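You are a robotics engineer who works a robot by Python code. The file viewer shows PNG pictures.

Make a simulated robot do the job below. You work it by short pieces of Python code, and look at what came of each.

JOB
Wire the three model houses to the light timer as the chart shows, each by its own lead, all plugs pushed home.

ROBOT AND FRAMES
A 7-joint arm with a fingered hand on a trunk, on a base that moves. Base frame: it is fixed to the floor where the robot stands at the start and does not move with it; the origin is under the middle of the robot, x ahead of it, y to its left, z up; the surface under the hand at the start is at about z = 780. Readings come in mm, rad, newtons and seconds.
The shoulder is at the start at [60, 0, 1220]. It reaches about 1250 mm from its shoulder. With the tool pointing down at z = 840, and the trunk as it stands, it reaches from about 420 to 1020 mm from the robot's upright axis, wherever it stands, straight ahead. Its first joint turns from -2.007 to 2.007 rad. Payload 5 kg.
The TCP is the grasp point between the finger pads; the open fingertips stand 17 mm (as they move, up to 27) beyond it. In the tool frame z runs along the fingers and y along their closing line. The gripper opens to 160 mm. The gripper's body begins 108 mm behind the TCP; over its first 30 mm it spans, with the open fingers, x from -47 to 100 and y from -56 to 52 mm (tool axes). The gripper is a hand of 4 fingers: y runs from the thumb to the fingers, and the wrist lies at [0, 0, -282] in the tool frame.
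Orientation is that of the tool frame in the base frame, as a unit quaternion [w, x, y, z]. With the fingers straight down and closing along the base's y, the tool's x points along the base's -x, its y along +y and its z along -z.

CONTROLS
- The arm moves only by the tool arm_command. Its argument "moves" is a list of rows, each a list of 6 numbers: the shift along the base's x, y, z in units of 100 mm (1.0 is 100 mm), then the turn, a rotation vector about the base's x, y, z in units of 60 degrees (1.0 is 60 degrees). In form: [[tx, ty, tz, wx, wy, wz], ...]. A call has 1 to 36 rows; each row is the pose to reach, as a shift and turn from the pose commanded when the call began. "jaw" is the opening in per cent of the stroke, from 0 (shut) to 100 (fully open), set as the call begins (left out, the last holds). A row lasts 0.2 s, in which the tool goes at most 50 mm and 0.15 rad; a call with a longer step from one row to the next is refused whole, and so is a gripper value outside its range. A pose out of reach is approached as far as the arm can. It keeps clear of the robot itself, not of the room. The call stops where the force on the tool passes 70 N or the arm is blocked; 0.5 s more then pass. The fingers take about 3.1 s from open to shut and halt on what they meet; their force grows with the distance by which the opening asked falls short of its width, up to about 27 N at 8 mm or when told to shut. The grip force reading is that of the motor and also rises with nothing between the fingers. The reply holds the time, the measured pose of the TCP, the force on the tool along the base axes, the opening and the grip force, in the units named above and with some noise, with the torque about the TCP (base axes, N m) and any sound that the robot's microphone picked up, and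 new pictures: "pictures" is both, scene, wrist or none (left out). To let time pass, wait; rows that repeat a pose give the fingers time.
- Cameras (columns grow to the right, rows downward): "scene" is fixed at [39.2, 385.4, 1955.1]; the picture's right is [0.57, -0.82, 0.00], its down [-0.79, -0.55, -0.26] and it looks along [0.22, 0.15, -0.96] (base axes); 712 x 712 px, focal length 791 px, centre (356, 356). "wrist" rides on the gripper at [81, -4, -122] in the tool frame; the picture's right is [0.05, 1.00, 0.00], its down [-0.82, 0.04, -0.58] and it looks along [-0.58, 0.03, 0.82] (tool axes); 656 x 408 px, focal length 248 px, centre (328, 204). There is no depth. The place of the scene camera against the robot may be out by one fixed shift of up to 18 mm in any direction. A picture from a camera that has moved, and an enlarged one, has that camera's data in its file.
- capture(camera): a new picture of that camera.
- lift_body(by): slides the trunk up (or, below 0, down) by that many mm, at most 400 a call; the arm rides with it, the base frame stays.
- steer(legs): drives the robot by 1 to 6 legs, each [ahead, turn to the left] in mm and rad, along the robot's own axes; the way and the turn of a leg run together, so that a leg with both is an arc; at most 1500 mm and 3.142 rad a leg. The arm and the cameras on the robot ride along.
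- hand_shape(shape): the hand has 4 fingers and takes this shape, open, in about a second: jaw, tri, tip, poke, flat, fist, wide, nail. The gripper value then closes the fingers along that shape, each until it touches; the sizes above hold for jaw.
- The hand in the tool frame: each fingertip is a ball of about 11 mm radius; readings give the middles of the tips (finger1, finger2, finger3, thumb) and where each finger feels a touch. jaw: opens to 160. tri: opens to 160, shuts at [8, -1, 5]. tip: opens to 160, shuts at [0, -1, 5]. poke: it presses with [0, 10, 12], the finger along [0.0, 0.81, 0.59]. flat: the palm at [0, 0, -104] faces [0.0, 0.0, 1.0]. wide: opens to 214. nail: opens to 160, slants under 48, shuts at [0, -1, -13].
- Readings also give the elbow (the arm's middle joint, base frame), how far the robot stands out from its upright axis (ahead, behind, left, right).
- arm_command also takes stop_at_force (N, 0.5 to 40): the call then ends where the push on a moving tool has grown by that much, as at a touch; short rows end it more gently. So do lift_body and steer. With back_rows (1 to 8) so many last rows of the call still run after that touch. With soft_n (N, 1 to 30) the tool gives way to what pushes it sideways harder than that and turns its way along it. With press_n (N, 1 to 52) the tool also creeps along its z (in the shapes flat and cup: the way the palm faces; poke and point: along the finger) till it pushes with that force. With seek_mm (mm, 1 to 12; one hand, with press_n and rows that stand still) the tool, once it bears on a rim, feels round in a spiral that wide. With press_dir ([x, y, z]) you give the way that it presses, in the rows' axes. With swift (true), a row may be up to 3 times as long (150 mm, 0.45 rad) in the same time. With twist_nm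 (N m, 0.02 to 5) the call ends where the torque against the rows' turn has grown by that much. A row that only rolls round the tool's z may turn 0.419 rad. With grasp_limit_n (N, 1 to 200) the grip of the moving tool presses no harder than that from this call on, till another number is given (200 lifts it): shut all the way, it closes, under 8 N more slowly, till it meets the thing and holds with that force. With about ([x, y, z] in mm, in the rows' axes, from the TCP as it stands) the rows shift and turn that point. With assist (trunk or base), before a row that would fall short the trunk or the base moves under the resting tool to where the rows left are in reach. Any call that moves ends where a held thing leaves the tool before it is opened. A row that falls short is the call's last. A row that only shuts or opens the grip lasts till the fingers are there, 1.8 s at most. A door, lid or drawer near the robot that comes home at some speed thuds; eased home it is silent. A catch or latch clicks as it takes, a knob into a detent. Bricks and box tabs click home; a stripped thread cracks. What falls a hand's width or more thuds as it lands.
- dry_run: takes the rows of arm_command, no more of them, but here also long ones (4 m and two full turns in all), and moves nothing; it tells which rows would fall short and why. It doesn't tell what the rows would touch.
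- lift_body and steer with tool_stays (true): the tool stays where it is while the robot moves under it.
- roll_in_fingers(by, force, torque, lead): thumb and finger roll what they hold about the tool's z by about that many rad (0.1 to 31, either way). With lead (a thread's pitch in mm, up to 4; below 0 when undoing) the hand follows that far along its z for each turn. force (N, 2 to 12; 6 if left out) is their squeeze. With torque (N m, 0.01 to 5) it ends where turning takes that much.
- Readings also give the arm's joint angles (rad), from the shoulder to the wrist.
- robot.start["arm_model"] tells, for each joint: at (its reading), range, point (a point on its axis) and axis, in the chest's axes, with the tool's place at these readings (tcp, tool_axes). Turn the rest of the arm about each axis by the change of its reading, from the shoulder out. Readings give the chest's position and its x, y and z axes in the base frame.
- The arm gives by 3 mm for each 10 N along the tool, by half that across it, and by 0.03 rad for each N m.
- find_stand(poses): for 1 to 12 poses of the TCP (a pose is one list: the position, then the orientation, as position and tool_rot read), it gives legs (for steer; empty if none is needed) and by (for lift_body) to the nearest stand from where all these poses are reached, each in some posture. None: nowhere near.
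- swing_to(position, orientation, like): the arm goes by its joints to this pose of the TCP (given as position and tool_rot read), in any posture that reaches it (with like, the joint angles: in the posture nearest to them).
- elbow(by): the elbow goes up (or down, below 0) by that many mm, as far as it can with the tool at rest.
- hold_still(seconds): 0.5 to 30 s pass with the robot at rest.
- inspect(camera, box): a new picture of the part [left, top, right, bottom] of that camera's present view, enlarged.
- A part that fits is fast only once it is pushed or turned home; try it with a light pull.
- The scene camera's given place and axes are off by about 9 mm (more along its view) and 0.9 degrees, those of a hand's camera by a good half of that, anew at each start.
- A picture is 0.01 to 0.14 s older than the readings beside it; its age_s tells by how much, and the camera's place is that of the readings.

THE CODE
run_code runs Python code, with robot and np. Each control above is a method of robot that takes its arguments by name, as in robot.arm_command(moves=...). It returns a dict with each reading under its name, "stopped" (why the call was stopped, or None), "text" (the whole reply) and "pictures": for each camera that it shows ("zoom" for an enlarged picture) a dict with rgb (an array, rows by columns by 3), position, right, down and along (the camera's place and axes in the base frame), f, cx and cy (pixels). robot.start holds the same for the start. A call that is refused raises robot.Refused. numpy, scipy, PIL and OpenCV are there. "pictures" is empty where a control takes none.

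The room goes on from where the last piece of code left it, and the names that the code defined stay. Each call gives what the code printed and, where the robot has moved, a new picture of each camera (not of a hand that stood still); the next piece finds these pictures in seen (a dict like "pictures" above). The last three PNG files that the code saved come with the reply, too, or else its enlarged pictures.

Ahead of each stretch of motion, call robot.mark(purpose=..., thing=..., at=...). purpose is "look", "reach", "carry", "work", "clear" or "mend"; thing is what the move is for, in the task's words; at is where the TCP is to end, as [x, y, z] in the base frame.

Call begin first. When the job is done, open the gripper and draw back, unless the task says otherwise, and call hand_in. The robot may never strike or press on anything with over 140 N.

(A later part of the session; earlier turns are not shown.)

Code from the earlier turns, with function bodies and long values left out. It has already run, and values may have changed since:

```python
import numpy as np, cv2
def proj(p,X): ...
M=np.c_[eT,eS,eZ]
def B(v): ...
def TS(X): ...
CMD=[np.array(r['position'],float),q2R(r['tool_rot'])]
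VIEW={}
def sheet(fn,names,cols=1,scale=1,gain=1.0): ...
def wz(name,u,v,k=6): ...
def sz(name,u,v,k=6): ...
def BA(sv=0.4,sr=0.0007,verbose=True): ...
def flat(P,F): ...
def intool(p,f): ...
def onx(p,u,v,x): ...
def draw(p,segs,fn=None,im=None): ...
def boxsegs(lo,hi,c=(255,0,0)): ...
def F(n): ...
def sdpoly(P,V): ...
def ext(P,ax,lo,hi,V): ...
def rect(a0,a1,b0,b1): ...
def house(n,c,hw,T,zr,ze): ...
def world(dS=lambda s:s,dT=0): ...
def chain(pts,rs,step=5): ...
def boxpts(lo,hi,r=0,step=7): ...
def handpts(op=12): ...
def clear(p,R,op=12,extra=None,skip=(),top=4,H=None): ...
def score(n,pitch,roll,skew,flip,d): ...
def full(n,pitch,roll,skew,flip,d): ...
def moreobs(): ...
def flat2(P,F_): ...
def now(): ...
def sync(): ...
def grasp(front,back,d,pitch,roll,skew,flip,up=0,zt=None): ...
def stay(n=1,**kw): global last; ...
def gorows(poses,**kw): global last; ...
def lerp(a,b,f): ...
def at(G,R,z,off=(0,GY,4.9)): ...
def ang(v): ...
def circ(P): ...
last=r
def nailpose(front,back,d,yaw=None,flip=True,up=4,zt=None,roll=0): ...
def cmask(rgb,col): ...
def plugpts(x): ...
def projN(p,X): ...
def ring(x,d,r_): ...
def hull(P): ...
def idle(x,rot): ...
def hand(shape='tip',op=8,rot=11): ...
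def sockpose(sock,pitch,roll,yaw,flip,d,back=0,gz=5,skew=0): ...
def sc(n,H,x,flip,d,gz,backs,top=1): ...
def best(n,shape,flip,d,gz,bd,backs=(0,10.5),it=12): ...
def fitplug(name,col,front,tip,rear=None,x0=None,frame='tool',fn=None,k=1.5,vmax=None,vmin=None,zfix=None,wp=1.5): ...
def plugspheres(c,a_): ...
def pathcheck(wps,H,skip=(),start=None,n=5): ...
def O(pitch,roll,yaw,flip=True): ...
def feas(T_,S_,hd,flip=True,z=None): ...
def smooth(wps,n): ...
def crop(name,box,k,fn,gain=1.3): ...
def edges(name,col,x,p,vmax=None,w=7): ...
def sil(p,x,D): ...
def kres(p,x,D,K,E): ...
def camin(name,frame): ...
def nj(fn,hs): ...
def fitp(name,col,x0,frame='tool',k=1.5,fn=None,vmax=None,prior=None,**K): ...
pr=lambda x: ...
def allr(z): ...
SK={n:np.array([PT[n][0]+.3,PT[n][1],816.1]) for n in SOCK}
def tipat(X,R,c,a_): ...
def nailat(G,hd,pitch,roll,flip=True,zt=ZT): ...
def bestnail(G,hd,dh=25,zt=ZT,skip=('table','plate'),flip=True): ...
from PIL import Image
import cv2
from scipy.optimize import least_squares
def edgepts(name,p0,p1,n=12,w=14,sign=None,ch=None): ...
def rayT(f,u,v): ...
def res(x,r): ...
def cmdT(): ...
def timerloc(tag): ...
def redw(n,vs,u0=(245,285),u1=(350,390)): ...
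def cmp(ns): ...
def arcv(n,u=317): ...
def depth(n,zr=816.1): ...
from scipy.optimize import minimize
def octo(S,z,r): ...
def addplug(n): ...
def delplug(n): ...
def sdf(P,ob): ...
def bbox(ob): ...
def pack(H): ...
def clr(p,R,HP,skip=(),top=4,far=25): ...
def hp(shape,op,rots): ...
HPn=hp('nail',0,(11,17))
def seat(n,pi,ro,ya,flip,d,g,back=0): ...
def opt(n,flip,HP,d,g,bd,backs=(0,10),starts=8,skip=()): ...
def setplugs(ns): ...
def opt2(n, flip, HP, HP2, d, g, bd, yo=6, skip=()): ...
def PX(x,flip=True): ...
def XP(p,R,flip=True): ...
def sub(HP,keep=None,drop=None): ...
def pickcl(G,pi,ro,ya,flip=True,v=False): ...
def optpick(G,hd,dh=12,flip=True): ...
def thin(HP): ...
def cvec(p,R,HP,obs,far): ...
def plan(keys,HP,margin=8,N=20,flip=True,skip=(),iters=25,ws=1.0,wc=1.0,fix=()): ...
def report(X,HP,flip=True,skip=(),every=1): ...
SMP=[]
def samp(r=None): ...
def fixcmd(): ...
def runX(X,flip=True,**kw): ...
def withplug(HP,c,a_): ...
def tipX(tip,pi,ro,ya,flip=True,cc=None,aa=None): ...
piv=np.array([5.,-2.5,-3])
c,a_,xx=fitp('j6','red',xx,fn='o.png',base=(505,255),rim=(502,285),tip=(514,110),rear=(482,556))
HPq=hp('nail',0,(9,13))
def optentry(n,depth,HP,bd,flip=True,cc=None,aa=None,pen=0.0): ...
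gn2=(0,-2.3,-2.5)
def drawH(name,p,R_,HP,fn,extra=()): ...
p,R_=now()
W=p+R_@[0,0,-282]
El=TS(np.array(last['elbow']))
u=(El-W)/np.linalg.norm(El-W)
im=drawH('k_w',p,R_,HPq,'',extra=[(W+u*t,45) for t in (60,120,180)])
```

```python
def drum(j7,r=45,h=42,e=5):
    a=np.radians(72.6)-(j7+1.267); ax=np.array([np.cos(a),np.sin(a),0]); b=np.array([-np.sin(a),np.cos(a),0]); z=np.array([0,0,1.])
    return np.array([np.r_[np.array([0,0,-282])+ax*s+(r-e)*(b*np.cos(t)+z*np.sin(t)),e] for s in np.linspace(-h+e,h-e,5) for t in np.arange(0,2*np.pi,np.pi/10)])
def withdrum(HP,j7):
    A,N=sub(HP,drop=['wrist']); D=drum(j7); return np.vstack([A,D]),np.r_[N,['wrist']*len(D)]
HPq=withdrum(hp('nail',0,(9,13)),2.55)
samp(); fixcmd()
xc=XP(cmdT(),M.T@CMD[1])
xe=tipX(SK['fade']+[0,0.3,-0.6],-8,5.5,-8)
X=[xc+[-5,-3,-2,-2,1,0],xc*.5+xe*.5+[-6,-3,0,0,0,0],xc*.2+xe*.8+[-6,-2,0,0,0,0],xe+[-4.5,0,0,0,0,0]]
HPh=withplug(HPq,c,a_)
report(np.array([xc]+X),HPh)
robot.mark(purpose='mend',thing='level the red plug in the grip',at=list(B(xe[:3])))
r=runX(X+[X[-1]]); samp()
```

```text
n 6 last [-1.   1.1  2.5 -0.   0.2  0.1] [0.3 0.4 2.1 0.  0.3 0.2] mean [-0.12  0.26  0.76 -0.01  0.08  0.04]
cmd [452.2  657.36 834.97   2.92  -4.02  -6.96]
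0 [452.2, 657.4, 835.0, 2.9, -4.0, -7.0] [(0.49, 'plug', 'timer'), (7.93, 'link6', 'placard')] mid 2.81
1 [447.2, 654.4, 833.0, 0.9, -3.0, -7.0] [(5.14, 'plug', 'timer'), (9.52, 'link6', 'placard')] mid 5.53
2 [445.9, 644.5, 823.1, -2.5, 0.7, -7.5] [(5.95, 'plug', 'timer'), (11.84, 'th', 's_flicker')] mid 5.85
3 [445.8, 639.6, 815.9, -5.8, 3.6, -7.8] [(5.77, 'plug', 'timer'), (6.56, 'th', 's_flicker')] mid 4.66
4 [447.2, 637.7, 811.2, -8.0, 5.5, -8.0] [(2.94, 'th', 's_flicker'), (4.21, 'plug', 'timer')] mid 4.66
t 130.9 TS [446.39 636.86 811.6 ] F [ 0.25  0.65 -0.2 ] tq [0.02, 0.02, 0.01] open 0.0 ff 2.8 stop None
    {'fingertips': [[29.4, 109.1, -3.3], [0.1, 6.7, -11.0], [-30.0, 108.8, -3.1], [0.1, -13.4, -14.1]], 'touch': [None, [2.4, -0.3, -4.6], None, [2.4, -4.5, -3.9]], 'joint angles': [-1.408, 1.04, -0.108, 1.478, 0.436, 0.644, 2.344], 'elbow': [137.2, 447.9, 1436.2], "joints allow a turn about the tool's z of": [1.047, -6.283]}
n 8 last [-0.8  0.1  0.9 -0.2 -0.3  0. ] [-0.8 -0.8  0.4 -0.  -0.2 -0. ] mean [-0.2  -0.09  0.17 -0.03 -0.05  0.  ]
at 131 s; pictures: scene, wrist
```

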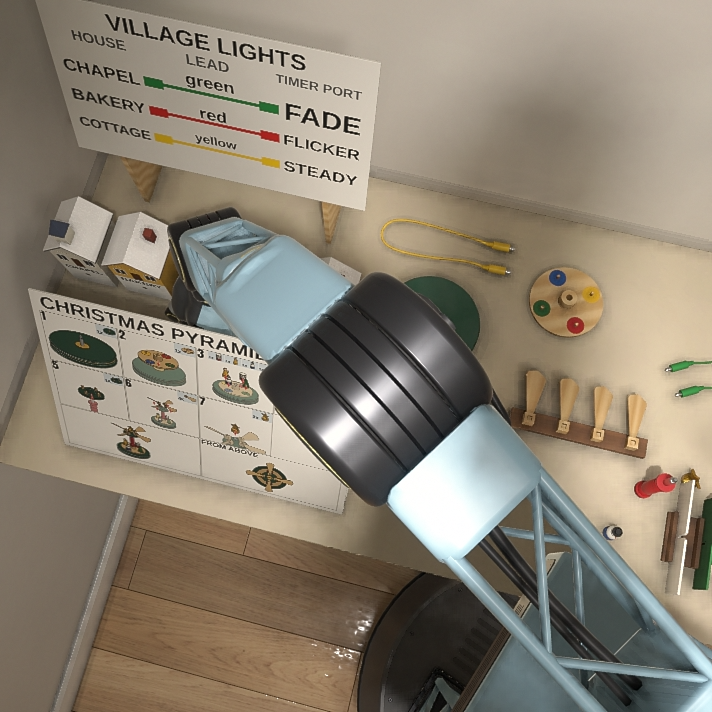

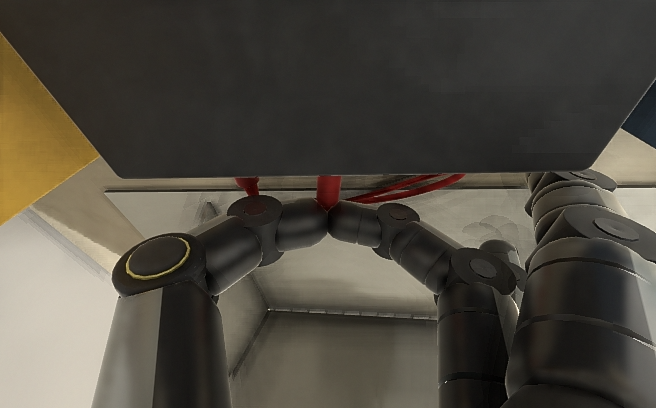

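```python
def timerloc2(tag,verbose=True):
    w=robot.capture(camera='wrist')['pictures']['wrist']
    wz(tag,328,204,1.001) if False else None
    S_={}; r_=3.0; o=None
    wz(tag+'0',328,150,1.5); f0=F(tag+'0')
    segs={'L':[[503,707.6,849.4],[520,707.6,849.4]],'R':[[503,559.2,849.4],[520,559.2,849.4]],'F':[[495.8,660,849.3],[495.8,605,849.3]]}
    # pixel of each segment's middle in the plain picture
    base=dict(f0); sc=f0['f']/248.
    for e,pts in segs.items():
        u,v=proj(f0,B(np.mean(pts,0))); u=(u-f0['cx'])/sc+328; v=(v-f0['cy'])/sc+204
        if not(8<u<648 and 8<v<400): continue
        wz(tag+e,u,v,2.5); f=F(tag+e); o=TS(f['position'])
        a,b=proj(f,B(pts[0])),proj(f,B(pts[1]))
        P=edgepts(tag+e,a,b,w=22,ch={'L':[1,1,-1],'R':[1,0.5,-0.5],'F':None}[e] if e!='L' else None)
        sl=np.array([(lambda d:(d[1] if e!='F' else d[0])/-d[2])(rayT(f,u,v)[1]) for u,v in P])
        m=np.median(sl); S_[e]=(m,np.median(np.abs(sl-m)))
    def res(x):
        R_=[]
        for e,(m,sd) in S_.items():
            q=o+x; h=q[1] if e!='F' else q[0]; cen={'L':708.24-r_,'R':558.52+r_,'F':495.17+r_}[e]
            R_.append(((h+m*(q[2]-(850.13-r_))-cen)/np.hypot(1,m)*(1 if e=='L' else -1)-r_)/max(0.1,sd*100))
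        return np.r_[R_,x/1.2]
    s=least_squares(res,np.zeros(3)); p=TS(f['tp'])+s.x
    if verbose: print({e:np.round(v,4).tolist() for e,v in S_.items()},'d',s.x.round(2),'tcp',p.round(2),'cmd',cmdT().round(2))
    return p
p=timerloc2('k1'); R_=now()[1]; print('tip',p+R_@(c+9.15*a_),'port 495.2 633.4 816.1')
```

```text
{'L': [1.3447, 0.0003], 'R': [-0.9796, 0.0004], 'F': [-0.7237, 0.0017]} d [-0.6   0.83 -0.37] tcp [445.8  638.67 811.72] cmd [447.19 637.69 811.17]
tip [489.49 634.25 816.26] port 495.2 633.4 816.1
at 131 s; pictures: 354_zoom.png, 355_zoom.png, 356_zoom.png
```

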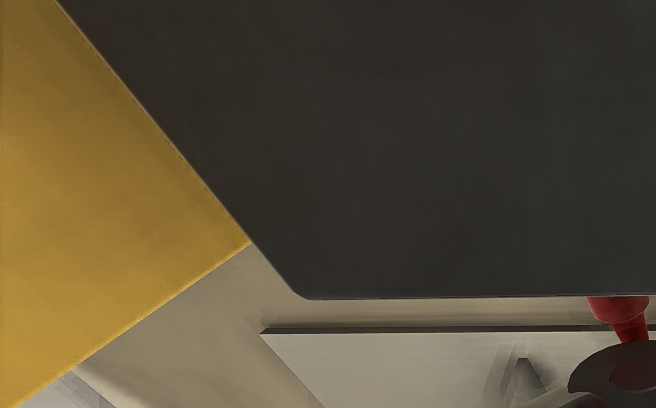

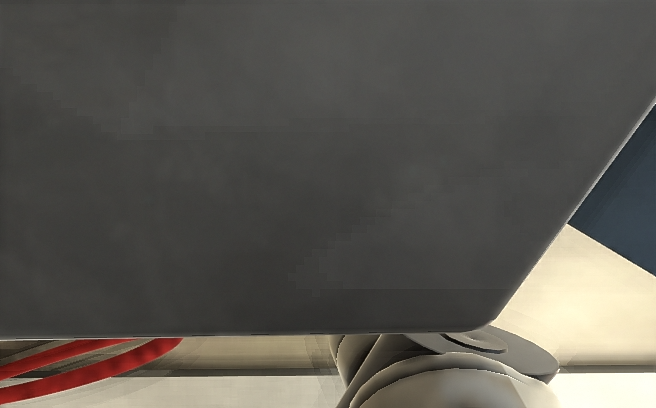

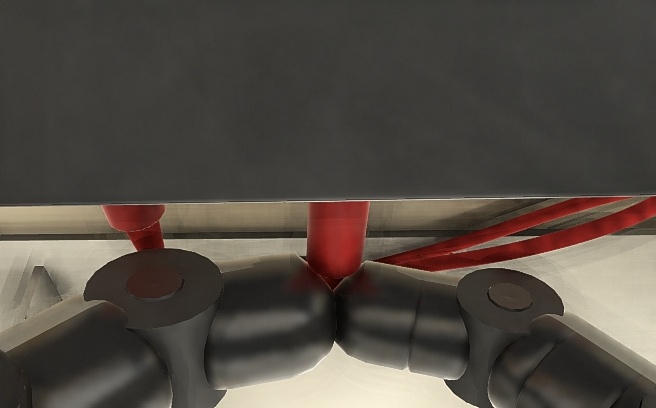

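```python
xc=XP(cmdT(),M.T@CMD[1])
def push(ds,dS=0,dz=0,hold=3,flip=True,**kw):
    xc=XP(cmdT(),M.T@CMD[1],flip); n=len(ds)
    X=[xc+[d,dS*min(1,(i+1)/min(2,n)),dz*min(1,(i+1)/min(2,n)),0,0,0] for i,d in enumerate(ds)]
    r=runX(X+[X[-1]]*hold,flip,**kw)
    if r.get('mean force') is not None: print('Fmean TS',(M.T@np.array(r['mean force'])).round(2),'heard',r.get('heard'))
    return r
r=push([2.5,4.5,6,7.3],dS=-0.8,dz=-0.4)
r=push([1,2])
p=timerloc2('k2'); R_=now()[1]; print('tip',p+R_@(c+9.15*a_))
```

```text
t 132.8 TS [452.56 636.77 811.  ] F [-2.14  0.28 -0.5 ] tq [0.01, -0.0, 0.04] open 0.0 ff 5.2 stop None
    {'mean force': [-2.65, -0.54, -0.12], 'fingertips': [[30.4, 105.2, -0.4], [0.1, 6.7, -11.0], [-30.4, 105.2, -0.5], [0.1, -13.4, -14.1]], 'touch': [None, [2.7, 0.0, -3.7], None, [2.5, -3.8, -3.9]], 'joint angles': [-1.401, 1.045, -0.11, 1.466, 0.436, 0.653, 2.339], 'elbow': [140.6, 446.7, 1431.3], "joints allow a turn about the tool's z of": [1.047, -6.283]}
Fmean TS [-2.67  0.43 -0.12] heard None
t 133.9 TS [454.01 637.5  810.1 ] F [-3.73  0.88  0.2 ] tq [-0.01, 0.0, 0.01] open 0.0 ff 5.0 stop None
    {'mean force': [-4.7, -0.92, 0.26], 'fingertips': [[29.9, 100.2, 1.9], [0.1, 6.7, -11.0], [-30.1, 99.8, 2.2], [0.1, -13.4, -14.1]], 'touch': [None, [2.1, -0.4, -4.3], None, [0.4, -3.7, -4.2]], 'joint angles': [-1.4, 1.049, -0.11, 1.463, 0.436, 0.653, 2.339], 'elbow': [142.5, 449.6, 1430.7], "joints allow a turn about the tool's z of": [1.047, -6.283]}
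Fmean TS [-4.72  0.8   0.26] heard None
{'L': [1.3772, 0.0002], 'R': [-1.0031, 0.0009], 'F': [-0.8692, 0.0013]} d [-1.67 -0.63 -0.45] tcp [453.55 638.86 810.52] cmd [456.49 636.89 810.77]
tip [497.25 634.38 814.94]
at 134 s; pictures: scene, wrist, 362_zoom.png, 363_zoom.png, 364_zoom.png
```

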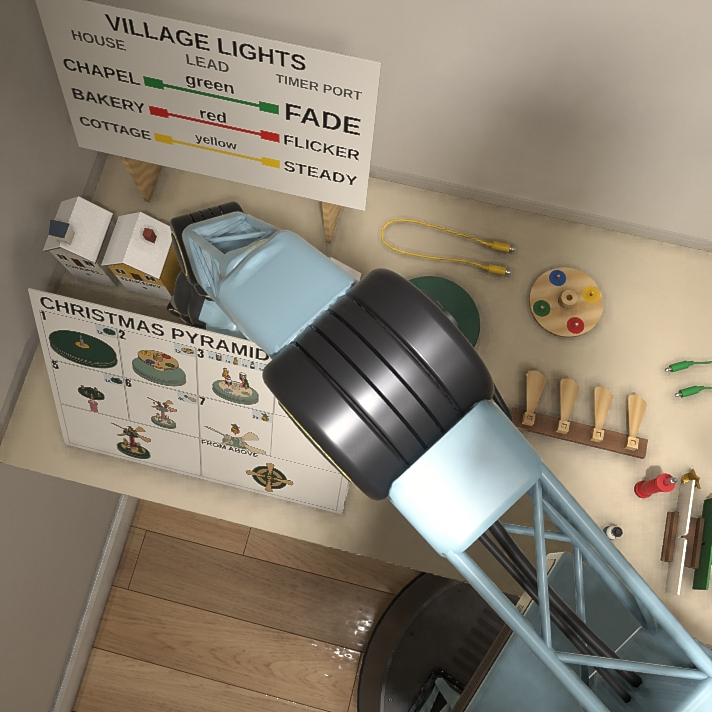

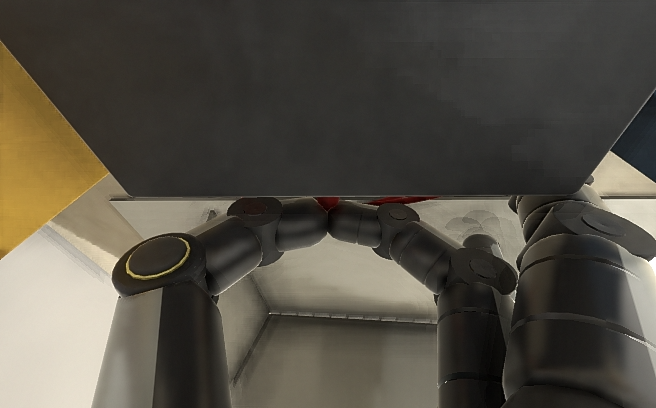

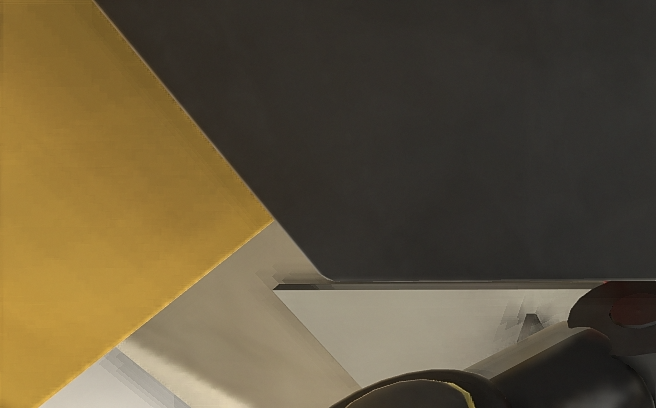

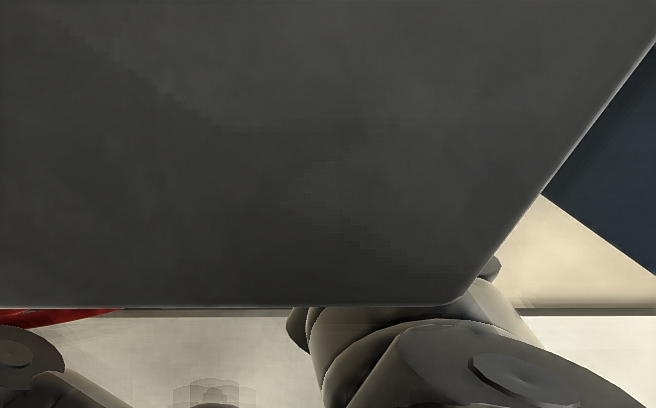

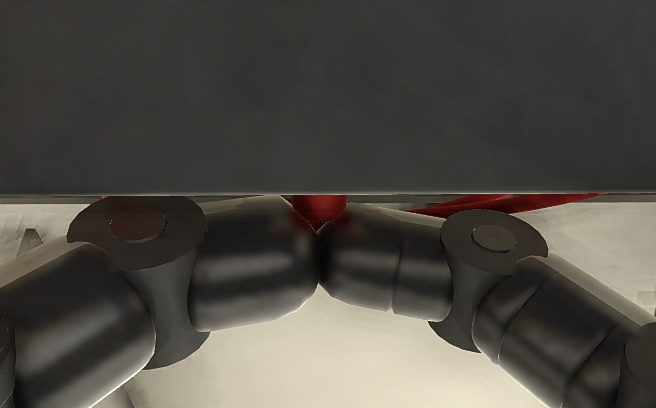

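```python
xc=XP(cmdT(),M.T@CMD[1]); p,R_=PX(xc); Pv=p+R_@piv
X=[]
for t in np.linspace(0,1,8)[1:]:
    pi=-8+10*t; ro=5.5-3*t; R_=O(pi,ro,-8); X.append(np.r_[Pv-R_@piv+[-0.7*t,0,5.5*t**2],pi,ro,-8])
print(clr(*PX(X[-1]+[-2.5,0,0,0,0,0]),HPq))
r=runX(X+[X[-1]]*2); print(M.T@np.array(r['mean force']))
wz('k3',329,171,4.6); sheet('o.png',['k3'],scale=1.5,gain=1.3)
```

```text
[(4.96, 'th', 's_flicker'), (5.93, 'th', 'p_flicker'), (8.91, 'link6', 'placard'), (12.48, 'f1', 'timer')]
t 136.2 TS [455.69 636.01 813.8 ] F [-1.51  0.25 -1.1 ] tq [0.03, 0.02, 0.06] open 0.0 ff 4.9 stop None
    {'mean force': [-2.25, -0.58, -1.66], 'fingertips': [[30.1, 104.5, 0.2], [0.7, 8.0, -11.3], [-29.9, 104.4, 0.4], [-0.5, -14.7, -12.9]], 'touch': [None, [3.2, 1.1, -2.7], None, [4.9, -5.0, -2.8]], 'joint angles': [-1.56, 1.04, -0.255, 1.492, 0.37, 0.6, 2.482], 'elbow': [76.6, 454.1, 1436.1], "joints allow a turn about the tool's z of": [0.698, -6.283]}
[-2.31  0.25 -1.66]
at 136 s; pictures: scene, wrist, o.png
```

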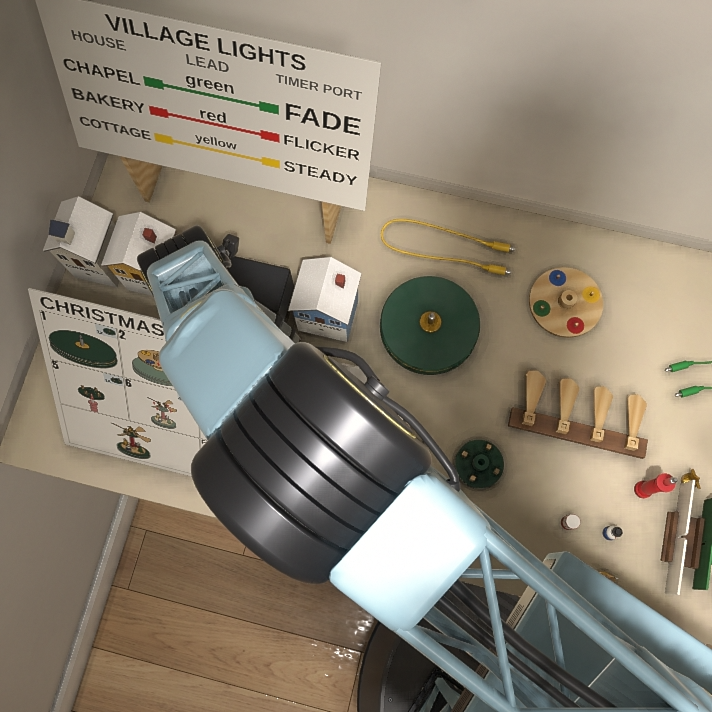

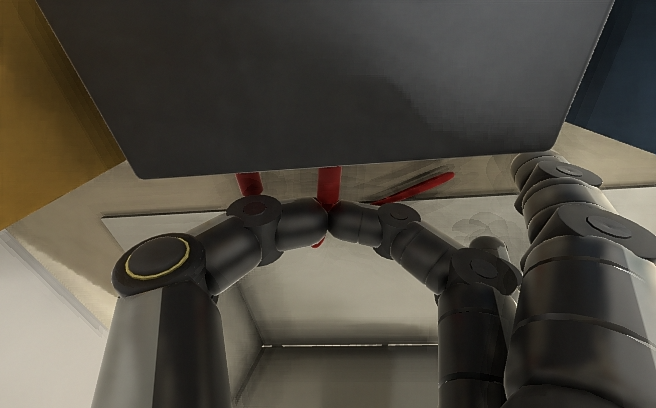

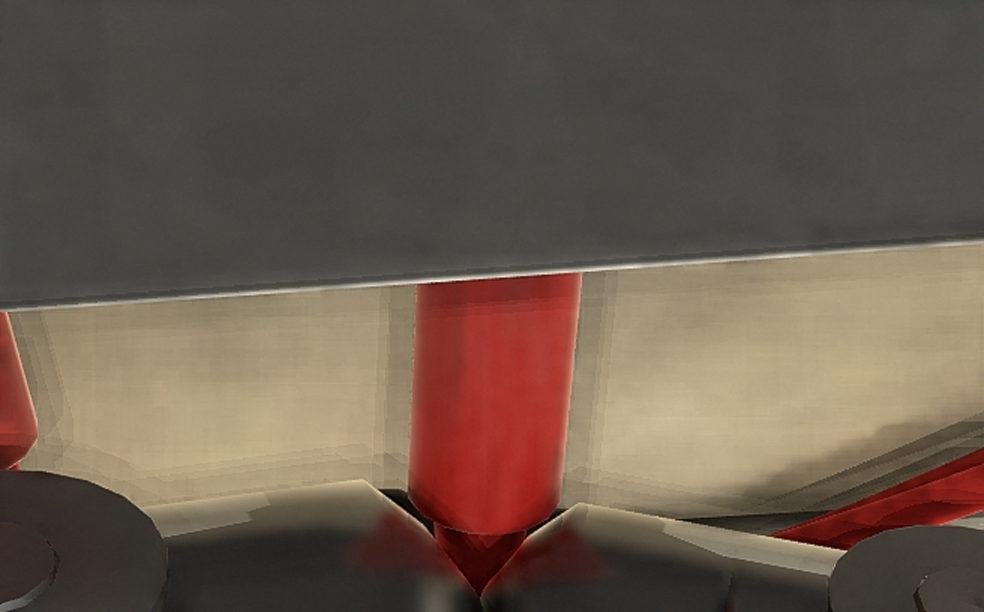

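```python
xc=XP(cmdT(),M.T@CMD[1])
x1=xc+[0.3,0,-2.6,1.3,0,0]; print(clr(*PX(x1+[-1,0,0,0,0,0]),HPq))
r=runX([xc*.5+x1*.5,x1,x1,x1,x1]); print(M.T@np.array(r['mean force']))
wz('k4',329,171,4.6); cmp(['j6','k3','k4'])
```

```text
[(2.37, 'th', 's_flicker'), (3.03, 'th', 'p_flicker'), (6.27, 'link6', 'placard'), (9.75, 'f3', 'plate')]
t 137.3 TS [456.62 636.19 811.3 ] F [-3.49  2.07 -1.1 ] tq [-0.0, 0.02, 0.02] open 0.0 ff 4.9 stop None
    {'mean force': [-4.06, -0.73, -0.62], 'fingertips': [[30.0, 100.8, 1.7], [0.7, 8.0, -11.3], [-29.9, 100.7, 2.1], [-0.5, -14.7, -12.9]], 'touch': [None, [4.3, 0.9, -3.2], None, [5.6, -5.7, -3.2]], 'joint angles': [-1.58, 1.044, -0.272, 1.503, 0.363, 0.579, 2.494], 'elbow': [66.4, 450.8, 1437.8], "joints allow a turn about the tool's z of": [0.698, -6.283]}
[-4.06  0.76 -0.62]
at 137 s; pictures: scene, wrist, o.png
```

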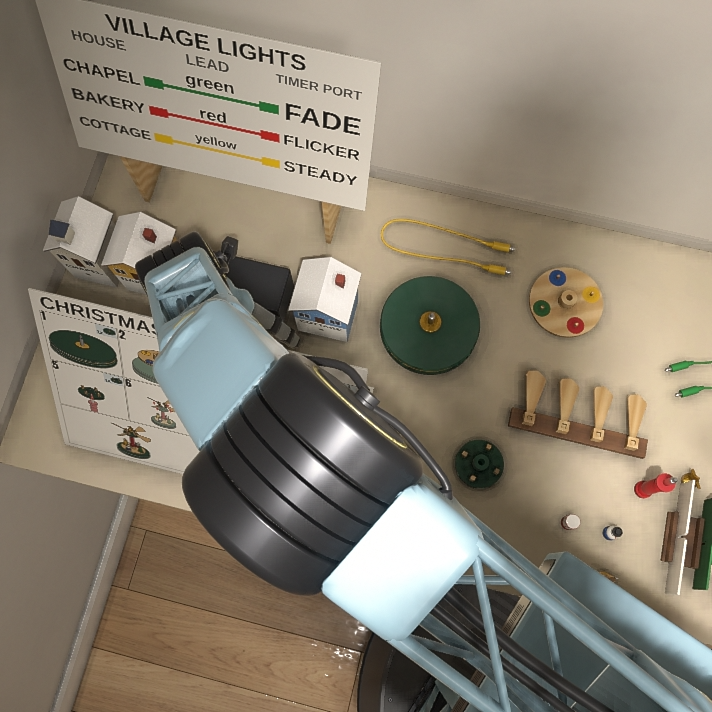

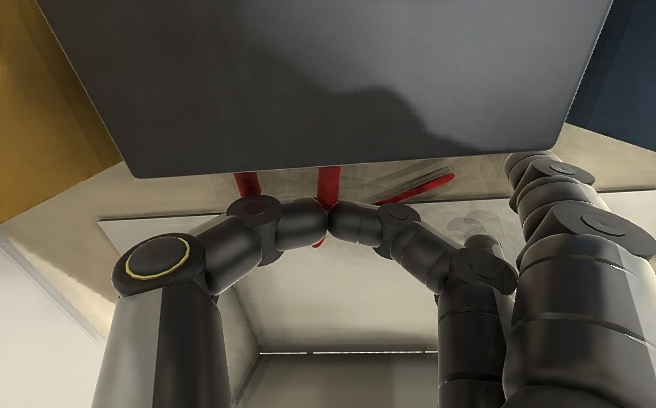

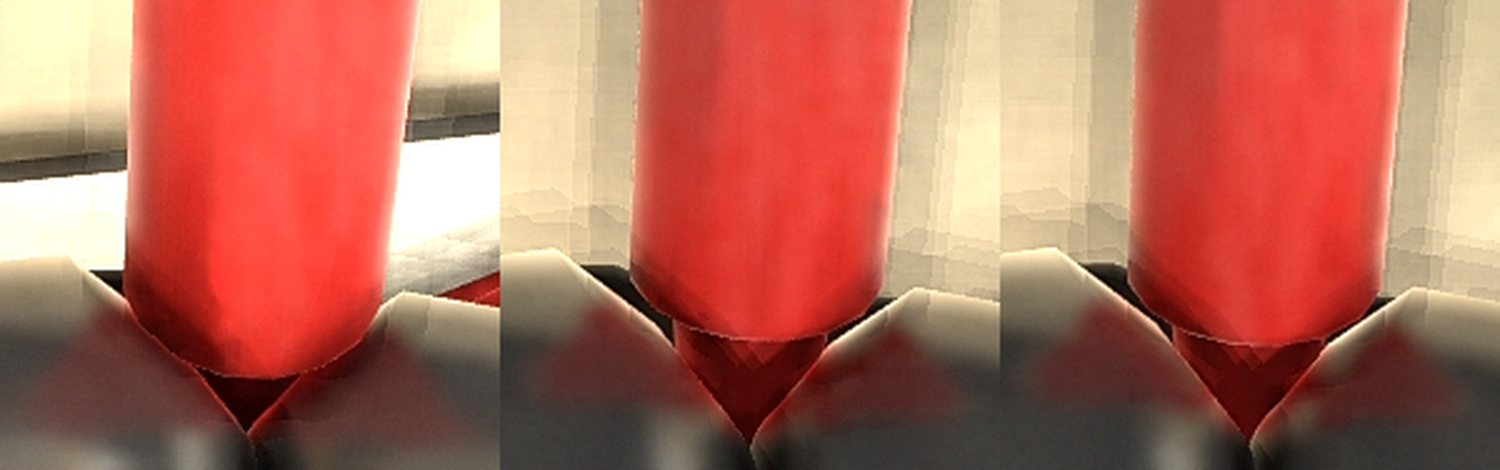

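```python
try:
    for n,rear in (('k3',(483,534)),('k4',(483,537))):
        cc,aa,x_=fitp(n,'red',[35,-2,-1,0.02,0.0],fn='o.png',rear=rear,prior=None)
except Exception as e:
    import traceback; traceback.print_exc()
p=timerloc2('k4b'); R_=now()[1]
print('port in tool',R_.T@(np.array([495.2,633.4,816.1])-p))
```

```text
k3 front [32.78, -1.78, 0.99] yaw 1.1 pitch 2.7 tip [41.77, -1.61, 1.42] d35 [-2.2, -2.4, -0.7] n 66 cost 13.7 k [-0.04] sd [0.23, 0.06, 0.75] [0.22 2.54]
k4 front [33.11, -2.06, 0.81] yaw 0.6 pitch 5.1 tip [42.08, -1.96, 1.61] d35 [-1.7, -2.4, -2.3] n 69 cost 9.8 k [0.07] sd [0.21, 0.06, 0.75] [0.22 2.55]
{'L': [0.9749, 0.0003], 'R': [-0.8351, 0.0001], 'F': [-0.4197, 0.0001]} d [-0.05  1.27 -0.83] tcp [454.23 637.49 812.91] cmd [456.55 636.74 812.89]
port in tool [41.25 -1.81 -0.72]
at 137 s; pictures: o.png
```

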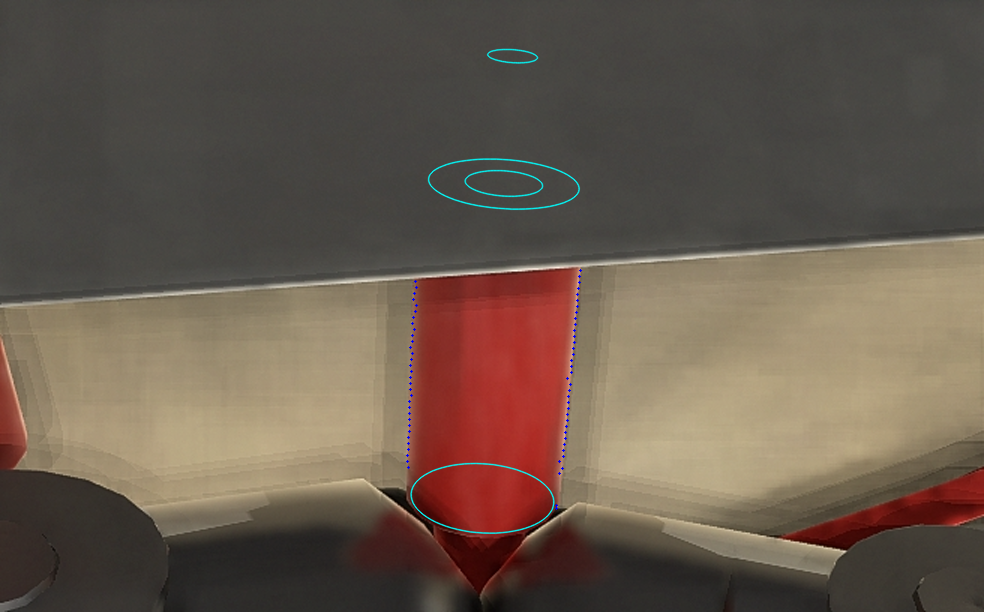

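```python
xc=XP(cmdT(),M.T@CMD[1])
c=np.array([33.2,-2.0,-0.8]); a_=np.array([1,0.01,0.0])
HPh=withplug(HPq,c,a_)
X=[xc+[-2,0,0,0,0,0],xc+[-4,0,0,-0.3,0,0],xc+[-6,0,0,-0.8,0,0],xc+[-8.5,0,0.5,-1.5,0,0],xc+[-10,2,8,-2.5,-1,0],xc+[-11,8,22,-3.5,-3,0],xc+[-11,20,36,-4.5,-6,1],xc+[-11,35,42,-5,-8,1]]
report(np.array([xc]+X),HPh)
robot.mark(purpose='carry',thing='second red plug to the bakery',at=list(B([460,770,813])))
r=runX(X[:4]+[X[3]]*2); print(M.T@np.array(r['mean force']))
wz('k5',329,171,4.6); cmp(['k3','k4','k5'])
```

```text
0 [456.6, 636.7, 812.9, 3.3, 2.5, -8.0] [(-3.5, 'plug', 'timer'), (2.37, 'th', 's_flicker')] mid -2.5
1 [454.6, 636.7, 812.9, 3.3, 2.5, -8.0] [(-1.5, 'plug', 'timer'), (2.37, 'th', 's_flicker')] mid -0.51
2 [452.6, 636.7, 812.9, 3.0, 2.5, -8.0] [(0.48, 'plug', 'timer'), (2.45, 'th', 's_flicker')] mid 1.47
3 [450.6, 636.7, 812.9, 2.5, 2.5, -8.0] [(2.45, 'plug', 'timer'), (2.75, 'th', 's_flicker')] mid 3.27
4 [448.1, 636.7, 813.4, 1.8, 2.5, -8.0] [(3.85, 'th', 's_flicker'), (4.25, 'link6', 'placard')] mid 5.65
5 [446.6, 638.7, 820.9, 0.8, 1.5, -8.0] [(6.39, 'plug', 'timer'), (6.91, 'link6', 'placard')] mid 6.87
6 [445.6, 644.7, 834.9, -0.2, -0.5, -8.0] [(7.36, 'plug', 'timer'), (12.37, 'blk', 'placard')] mid 7.33
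7 [445.6, 656.7, 848.9, -1.2, -3.5, -7.0] [(7.3, 'plug', 'timer'), (7.97, 'blk', 'placard')] mid 7.26
8 [445.6, 671.7, 854.9, -1.7, -5.5, -7.0] [(6.57, 'blk', 'placard'), (8.09, 'plug', 'timer')] mid 7.26
t 139.0 TS [447.6  635.54 813.5 ] F [1.11 0.11 0.  ] tq [-0.02, -0.02, -0.03] open 0.0 ff 2.8 stop None
    {'mean force': [0.01, 0.12, 0.06], 'fingertips': [[30.7, 109.8, -4.3], [0.7, 8.0, -11.3], [-29.9, 110.5, -4.3], [0.2, -13.0, -12.9]], 'touch': [None, [2.6, 0.0, -4.7], None, [3.6, -3.7, -5.3]], 'joint angles': [-1.567, 1.037, -0.253, 1.506, 0.372, 0.592, 2.484], 'elbow': [71.4, 448.8, 1436.7], "joints allow a turn about the tool's z of": [0.698, -6.283]}
[0.05 0.11 0.06]
at 139 s; pictures: scene, wrist, o.png
```

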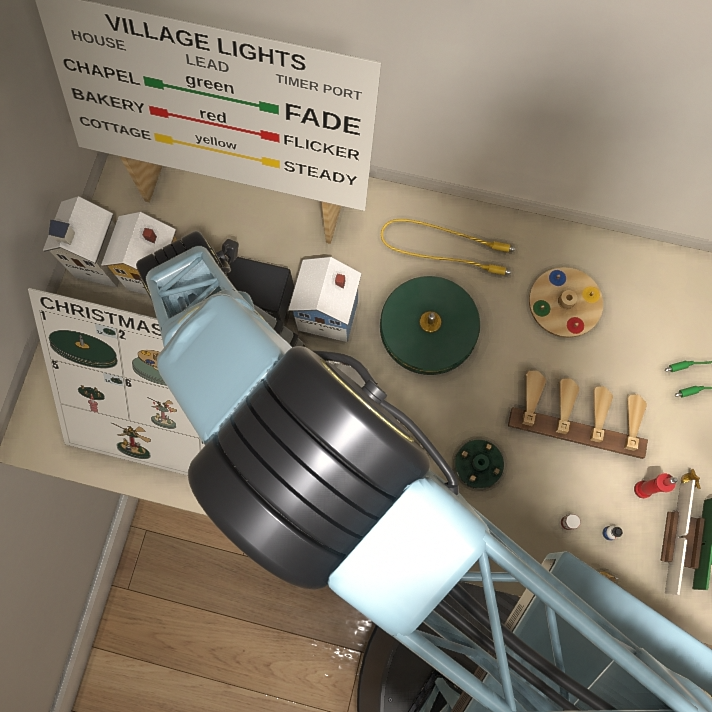

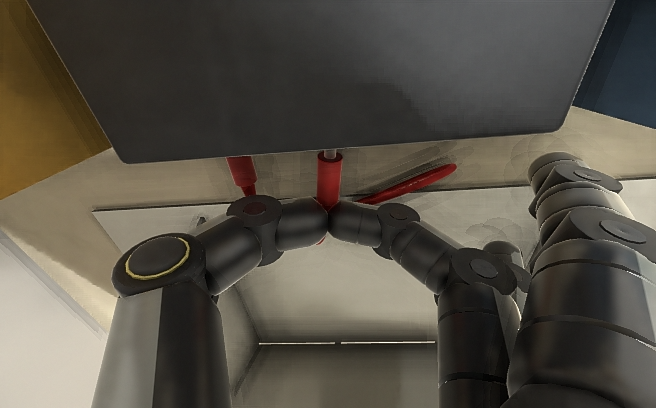

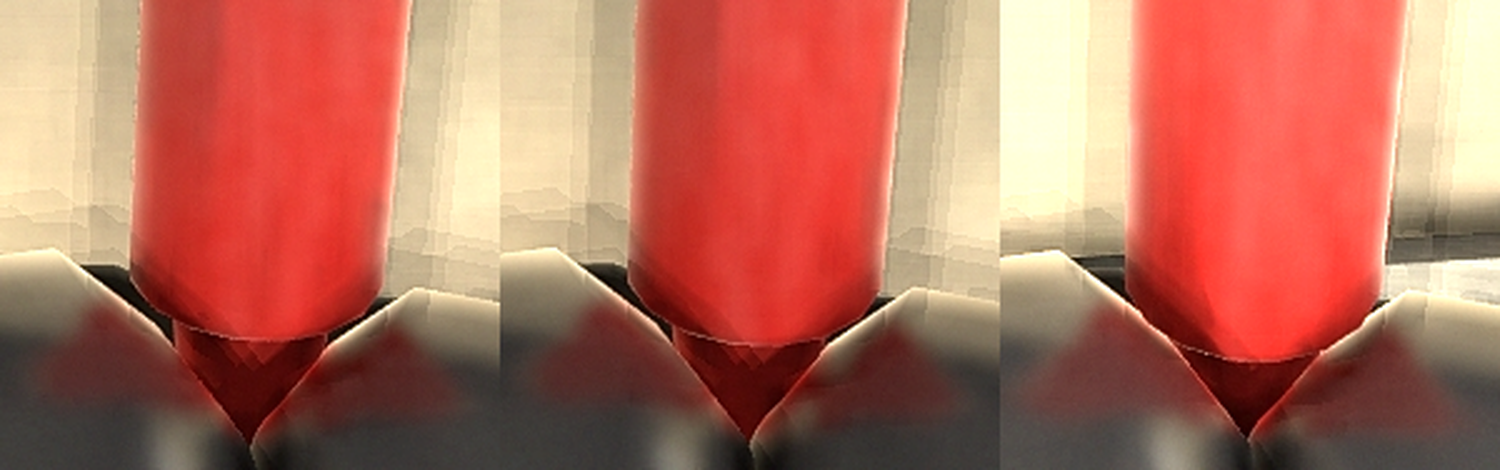

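```python
sheet('o2.png',['k5'],scale=1.5,gain=1.3)
```

```text
at 139 s; pictures: o2.png
```

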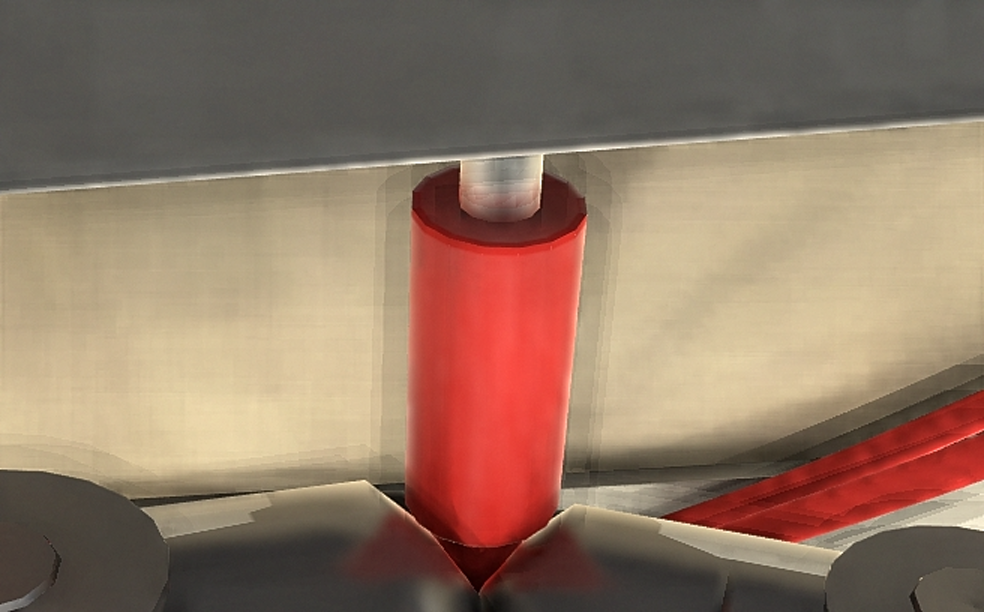

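```python
c,a_,xx=fitp('k5','red',[33,-2,-3,0.01,-0.03],fn='o.png',base=(500,222),rim=(498,246),rear=(482,547))
HPq=withdrum(hp('nail',0,(8,13)),2.55)
for dp in (0,2):
    for bd in ([(-6,8),(-16,-5),(-12,4)],[(4,14),(-26,-16),(-12,4)]):
        print(dp,*optentry('bakery',dp,HPq,bd))
```

```text
k5 front [33.36, -2.4, -3.26] yaw -0.3 pitch -2.8 tip [42.35, -2.45, -3.7] d35 [-1.6, -2.2, -1.5] n 119 cost 26.8 k [-0.1   0.23  0.77] sd [0.12, 0.03, 0.26] [0.13 0.37]
0 [452.7 765.8 809.9   4.5 -14.3   0.3] [2.3 7. ] [(0.05, 'palm', 'bakroof'), (0.05, 'palm', 'chaproof'), (0.06, 'link6', 'placard'), (1.15, 'f1', 'timer'), (5.63, 'f1', 'p_flicker')]
0 [453.2 766.  807.4   9.  -21.4  -2.7] [ 1.9 10.9] [(3.94, 'f3', 'rib2'), (3.94, 'palm', 'chaproof'), (4.26, 'wrist', 'wall'), (4.35, 'link6', 'placard'), (5.77, 'f1', 'timer')]
2 [454.8 765.8 809.2   5.7 -16.   -0.3] [2.3 8.1] [(-0.71, 'link6', 'placard'), (-0.62, 'palm', 'chaproof'), (0.08, 'f1', 'timer'), (0.2, 'palm', 'bakroof'), (5.48, 'palm', 'tower')]
2 [455.4 765.9 806.5  10.3 -21.5  -3. ] [ 2.1 12. ] [(3.76, 'wrist', 'wall'), (3.79, 'link6', 'placard'), (3.79, 'palm', 'chaproof'), (4.11, 'f3', 'rib2'), (4.17, 'f1', 'timer')]
at 139 s; pictures: o.png
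```

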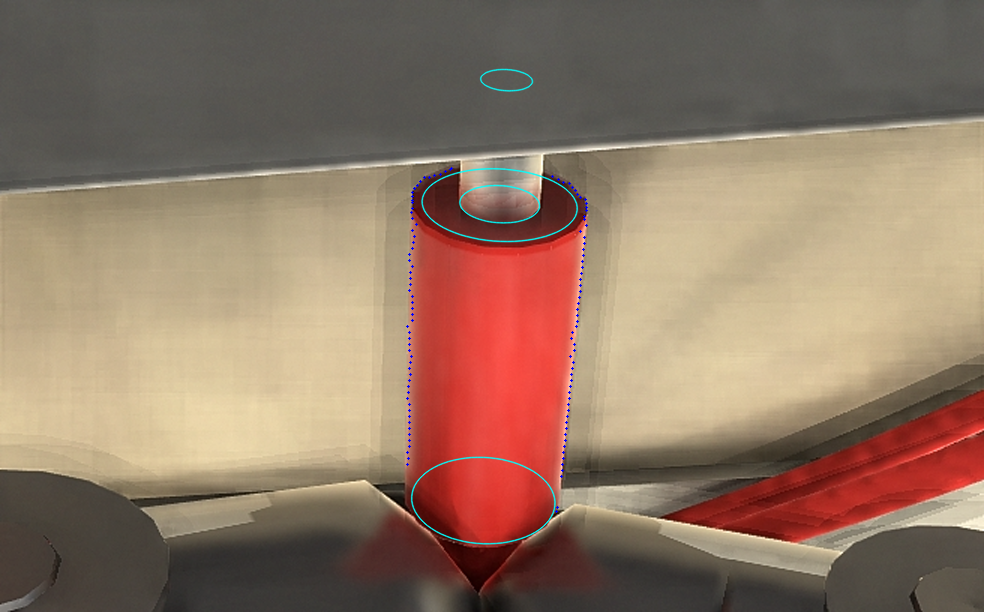

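```python
HPs=withdrum(hp('nail',1,(11,17)),2.55)
for gz in (-1,1):
  print('gz',gz)
  for ro in (-10,-12,-14,-17,-19,-21):
    row=[]
    for pi in (3,6,8,10,13,16):
        best_=max(((clr(*seat('bakery',pi,ro,ya,True,33.4,(0,-2.2,gz)),HPs,top=1)[0],ya) for ya in (-10,-8,-6,-4,-2,0)),key=lambda t:t[0][0])
        row.append('%5.1f %s/%s y%d'%(best_[0][0],best_[0][1][:4],best_[0][2][:5],best_[1]))
    print(ro,' | '.join(row))
```

```text
gz -1
-10  -2.3 f1/p_fli y-10 |  -1.3 f1/p_fli y-10 |  -0.6 f1/p_fli y-10 |  -2.7 link/placa y-8 |  -4.1 link/placa y-8 |  -5.5 flan/placa y-10
-12  -1.4 palm/chapr y-8 |  -0.6 palm/chapr y-10 |  -0.1 palm/chapr y-10 |  -1.8 link/placa y-8 |  -4.0 link/placa y-6 |  -4.3 link/placa y-10
-14  -4.7 palm/chapr y-10 |  -4.4 palm/chapr y-8 |  -3.5 palm/chapr y-10 |  -3.0 palm/chapr y-8 |  -4.1 link/placa y-4 |  -4.4 link/placa y-10
-17 -10.9 palm/chapr y-10 |  -7.5 f1/timer y0 |  -5.1 palm/chapr y-2 |  -3.9 palm/chapr y-4 |  -3.5 palm/chapr y-8 |  -4.2 link/placa y-4
-19 -12.0 palm/chapr y0 |  -7.5 f1/timer y0 |  -5.2 palm/chapr y-2 |  -4.1 palm/chapr y-4 |  -2.3 link/placa y-6 |  -3.2 link/placa y-10
-21 -12.0 palm/chapr y0 |  -7.5 f1/timer y0 |  -5.3 palm/chapr y-2 |  -4.4 palm/chapr y-4 |  -1.4 f1/timer y-4 |  -1.0 wris/wall y-8
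gz 1
-10  -1.1 f1/p_fli y-10 |   0.1 f1/p_fli y-10 |   0.9 f1/p_fli y-10 |  -2.7 link/placa y-10 |  -4.3 link/placa y-10 |  -6.8 flan/placa y-10
-12  -0.4 palm/chapr y-10 |   0.6 palm/chapr y-10 |   1.0 palm/chapr y-10 |  -1.1 link/placa y-10 |  -3.9 link/placa y-10 |  -5.1 flan/placa y-10
-14  -4.5 palm/chapr y-8 |  -3.6 palm/chapr y-10 |  -3.2 palm/chapr y-6 |  -2.0 palm/chapr y-8 |  -4.0 link/placa y-6 |  -4.3 link/placa y-10
-17  -9.9 palm/chapr y-10 |  -7.3 f1/timer y0 |  -4.8 palm/chapr y-2 |  -3.6 palm/chapr y-4 |  -3.6 link/placa y-8 |  -3.7 link/placa y-10
-19 -11.9 palm/chapr y0 |  -7.3 f1/timer y0 |  -4.9 palm/chapr y-2 |  -3.8 palm/chapr y-4 |  -2.0 link/placa y-6 |  -2.5 link/placa y-10
-21 -11.9 palm/chapr y0 |  -7.3 f1/timer y0 |  -5.0 palm/chapr y-2 |  -4.1 palm/chapr y-4 |  -0.7 f1/timer y-4 |  -1.0 link/placa y-6
at 139 s; pictures: none, as the robot has not moved
```

```python
def soften(HP,k_=3.0):
    A,N=HP; A=A.copy(); A[np.isin(N,['f1','f3']),3]-=k_; return A,N
HPe=soften(withdrum(hp('nail',0,(8,)),2.55),2.5); HPs2=soften(withdrum(hp('nail',1,(11,16)),2.55),2.5)
for dp in (-4,0,2):
    print(dp,*optentry('bakery',dp,HPe,[(-2,9),(-16,-5),(-9,4)]))
def holdX(n,depth,tilt,pi,ro,ya,gz,d=33.3,flip=True,yawp=0):
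    t=np.radians(tilt); w=np.radians(yawp); ax=np.array([np.cos(t)*np.cos(w),np.cos(t)*np.sin(w),np.sin(t)])
    G=SK[n]+[depth,0,0]-(d+9.15)*ax; R_=O(pi,ro,ya,flip)
    return np.r_[G-R_@np.array([0,-2.2,gz]),pi,ro,ya]
for dp,tilt in ((2,4),(2,0),(4.5,0),(7,0),(9.1,0),(9.1,-2)):
    f_=lambda x:-min(5,clr(*PX(holdX('bakery',dp,tilt,*x,-1)),HPs2,top=1)[0][0])
    s=minimize(f_,[5.5,-10.5,-8],method='Nelder-Mead',bounds=[(0,9),(-16,-5),(-9,0)],options=dict(maxfev=150,xatol=.1,fatol=.05))
    X=holdX('bakery',dp,tilt,*s.x,-1); print(dp,tilt,X.round(1),clr(*PX(X),HPs2))
```

```text
-4 [448.5 768.8 810.4   3.1  -6.4  -2.4] [-1.4  5.8] [(1.34, 'cam', 'bakroof'), (1.34, 'wrist', 'placard'), (4.77, 'palm', 'chaproof'), (8.78, 'palm', 'rib2'), (9.18, 'f1', 'p_flicker')]
0 [452.7 772.3 809.3   4.7  -6.6  -7.4] [-6.2  7.4] [(0.03, 'palm', 'bakroof'), (0.1, 'wrist', 'placard'), (3.21, 'palm', 'chaproof'), (7.68, 'f3', 'rib2'), (7.86, 'f1', 'p_flicker')]
2 [454.8 773.2 808.6   5.7  -7.6  -9. ] [-7.5  8.3] [(-0.52, 'wrist', 'placard'), (-0.5, 'palm', 'bakroof'), (0.57, 'palm', 'chaproof'), (6.12, 'palm', 'tower'), (6.21, 'f3', 'rib2')]
2 4 [454.2 767.8 812.6   6.2 -10.4  -8. ] [(1.16, 'palm', 'chaproof'), (1.17, 'f1', 'p_flicker'), (1.38, 'link6', 'placard'), (1.59, 'palm', 'bakroof')]
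2 0 [454.1 767.8 815.5   6.  -10.3  -8.4] [(2.84, 'link6', 'placard'), (2.87, 'palm', 'bakroof'), (3.3, 'f1', 'p_flicker'), (3.45, 'palm', 'chaproof')]
4.5 0 [456.6 767.8 815.5   6.7 -10.1  -8.5] [(2.65, 'palm', 'bakroof'), (2.69, 'link6', 'placard'), (3.3, 'f1', 'p_flicker'), (4.0, 'palm', 'chaproof')]
7 0 [459.1 767.8 815.5   7.5  -9.9  -8.7] [(2.6, 'palm', 'bakroof'), (2.65, 'link6', 'placard'), (3.43, 'f1', 'p_flicker'), (4.49, 'palm', 'chaproof')]
9.1 0 [461.2 767.8 815.5   7.1  -9.5  -7.7] [(2.18, 'palm', 'bakroof'), (2.28, 'wrist', 'placard'), (2.62, 'f1', 'p_flicker'), (4.55, 'palm', 'chaproof')]
9.1 -2 [461.3 767.8 817.    7.1  -9.8  -7.7] [(3.34, 'palm', 'bakroof'), (3.61, 'wrist', 'placard'), (4.15, 'f1', 'p_flicker'), (5.05, 'palm', 'chaproof')]
at 139 s; pictures: none, as the robot has not moved
```

```python
SMP.clear(); samp(); p=timerloc2('k6'); 
SMP.append(np.r_[p-cmdT(),SMP[0][3:]]);SMP.append(np.r_[p-cmdT(),SMP[1][3:]]); fixcmd()
xc=XP(cmdT(),M.T@CMD[1])
HPh=withplug(withdrum(hp('nail',0,(8,11)),2.55),c,a_)
xpre=tipX(SK['bakery']+[-4,0,12],2.5,-8.5,-5); print(xpre,clr(*PX(xpre),HPh,top=6))
X3=plan([xc,[446,650,840,-1,-2,-7],[446,700,852,-2,-9,-6],[447,750,845,0,-10,-4],xpre],HPh,margin=7,N=16)
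report(X3,HPh)
```

```text
n 2 last [-0.1  0.3  1.2 -0.1 -0.   0. ] [-0.5 -1.2  0.1 -0.   0.1 -0.2] mean [-0.26 -0.47  0.67 -0.05  0.07 -0.09]
{'L': [1.0037, 0.0003], 'R': [-0.8377, 0.0002], 'F': [-0.3759, 0.0004]} d [-1.01 -0.38 -1.04] tcp [446.96 636.61 813.59] cmd [448.05 636.74 813.39]
cmd [447.37 636.44 813.83   1.74   2.44  -8.09]
[448.37 770.56 822.96   2.5   -8.5   -5.  ] [(3.95, 'plug', 'bak'), (6.22, 'link6', 'placard'), (7.02, 'palm', 'bakroof'), (7.32, 'palm', 'tower'), (9.38, 'palm', 'chaproof'), (10.0, 'f3', 'rib2')]
0 [447.4, 636.4, 813.8, 1.7, 2.4, -8.1] [(3.74, 'link6', 'placard'), (4.48, 'th', 's_flicker')] mid 4.81
1 [446.3, 644.7, 818.1, 1.0, 1.7, -8.0] [(6.46, 'plug', 'timer'), (6.57, 'link6', 'placard')] mid 6.91
2 [445.4, 652.9, 822.2, 0.4, 0.9, -7.9] [(6.73, 'link6', 'placard'), (7.35, 'plug', 'timer')] mid 6.72
3 [444.5, 661.2, 825.9, -0.0, 0.2, -7.7] [(7.2, 'link6', 'placard'), (8.19, 'plug', 'timer')] mid 7.86
4 [443.7, 669.5, 829.1, -0.4, -0.6, -7.6] [(6.8, 'plug', 'p_flicker'), (8.07, 'plug', 's_flicker')] mid 5.78
5 [443.0, 677.9, 831.7, -0.6, -1.3, -7.5] [(6.34, 'plug', 'p_flicker'), (8.48, 'plug', 's_flicker')] mid 7.12
6 [442.5, 686.3, 833.3, -0.8, -2.0, -7.3] [(8.44, 'plug', 'p_flicker'), (10.11, 'plug', 'timer')] mid 10.3
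7 [442.1, 694.7, 834.2, -1.0, -2.7, -7.2] [(10.5, 'plug', 'timer'), (11.67, 'blk', 'placard')] mid 10.62
8 [441.8, 703.1, 834.4, -1.0, -3.4, -7.0] [(10.75, 'plug', 'timer'), (11.61, 'blk', 'placard')] mid 8.9
9 [441.7, 711.6, 834.2, -1.0, -4.1, -6.8] [(8.03, 'blk', 'rib2'), (10.4, 'palm', 'bakroof')] mid 7.42
10 [441.8, 720.0, 833.4, -0.9, -4.8, -6.6] [(6.84, 'blk', 'rib2'), (9.03, 'palm', 'bakroof')] mid 6.19
11 [442.1, 728.5, 832.3, -0.7, -5.5, -6.4] [(6.88, 'blk', 'rib2'), (8.32, 'palm', 'bakroof')] mid 7.9
12 [442.6, 737.0, 830.9, -0.3, -6.1, -6.2] [(7.83, 'palm', 'bakroof'), (9.54, 'plug', 'bak')] mid 7.62
13 [443.4, 745.4, 829.2, 0.2, -6.7, -5.9] [(7.06, 'palm', 'bakroof'), (8.18, 'link6', 'placard')] mid 6.86
14 [444.6, 753.8, 827.2, 0.8, -7.3, -5.7] [(6.96, 'link6', 'placard'), (7.06, 'palm', 'bakroof')] mid 6.54
15 [446.2, 762.2, 825.2, 1.5, -7.9, -5.3] [(6.0, 'plug', 'bak'), (6.31, 'link6', 'placard')] mid 4.97
16 [448.4, 770.6, 823.0, 2.5, -8.5, -5.0] [(3.95, 'plug', 'bak'), (6.22, 'link6', 'placard')] mid 4.97
at 139 s; pictures: 386_zoom.png, 387_zoom.png, 388_zoom.png
```

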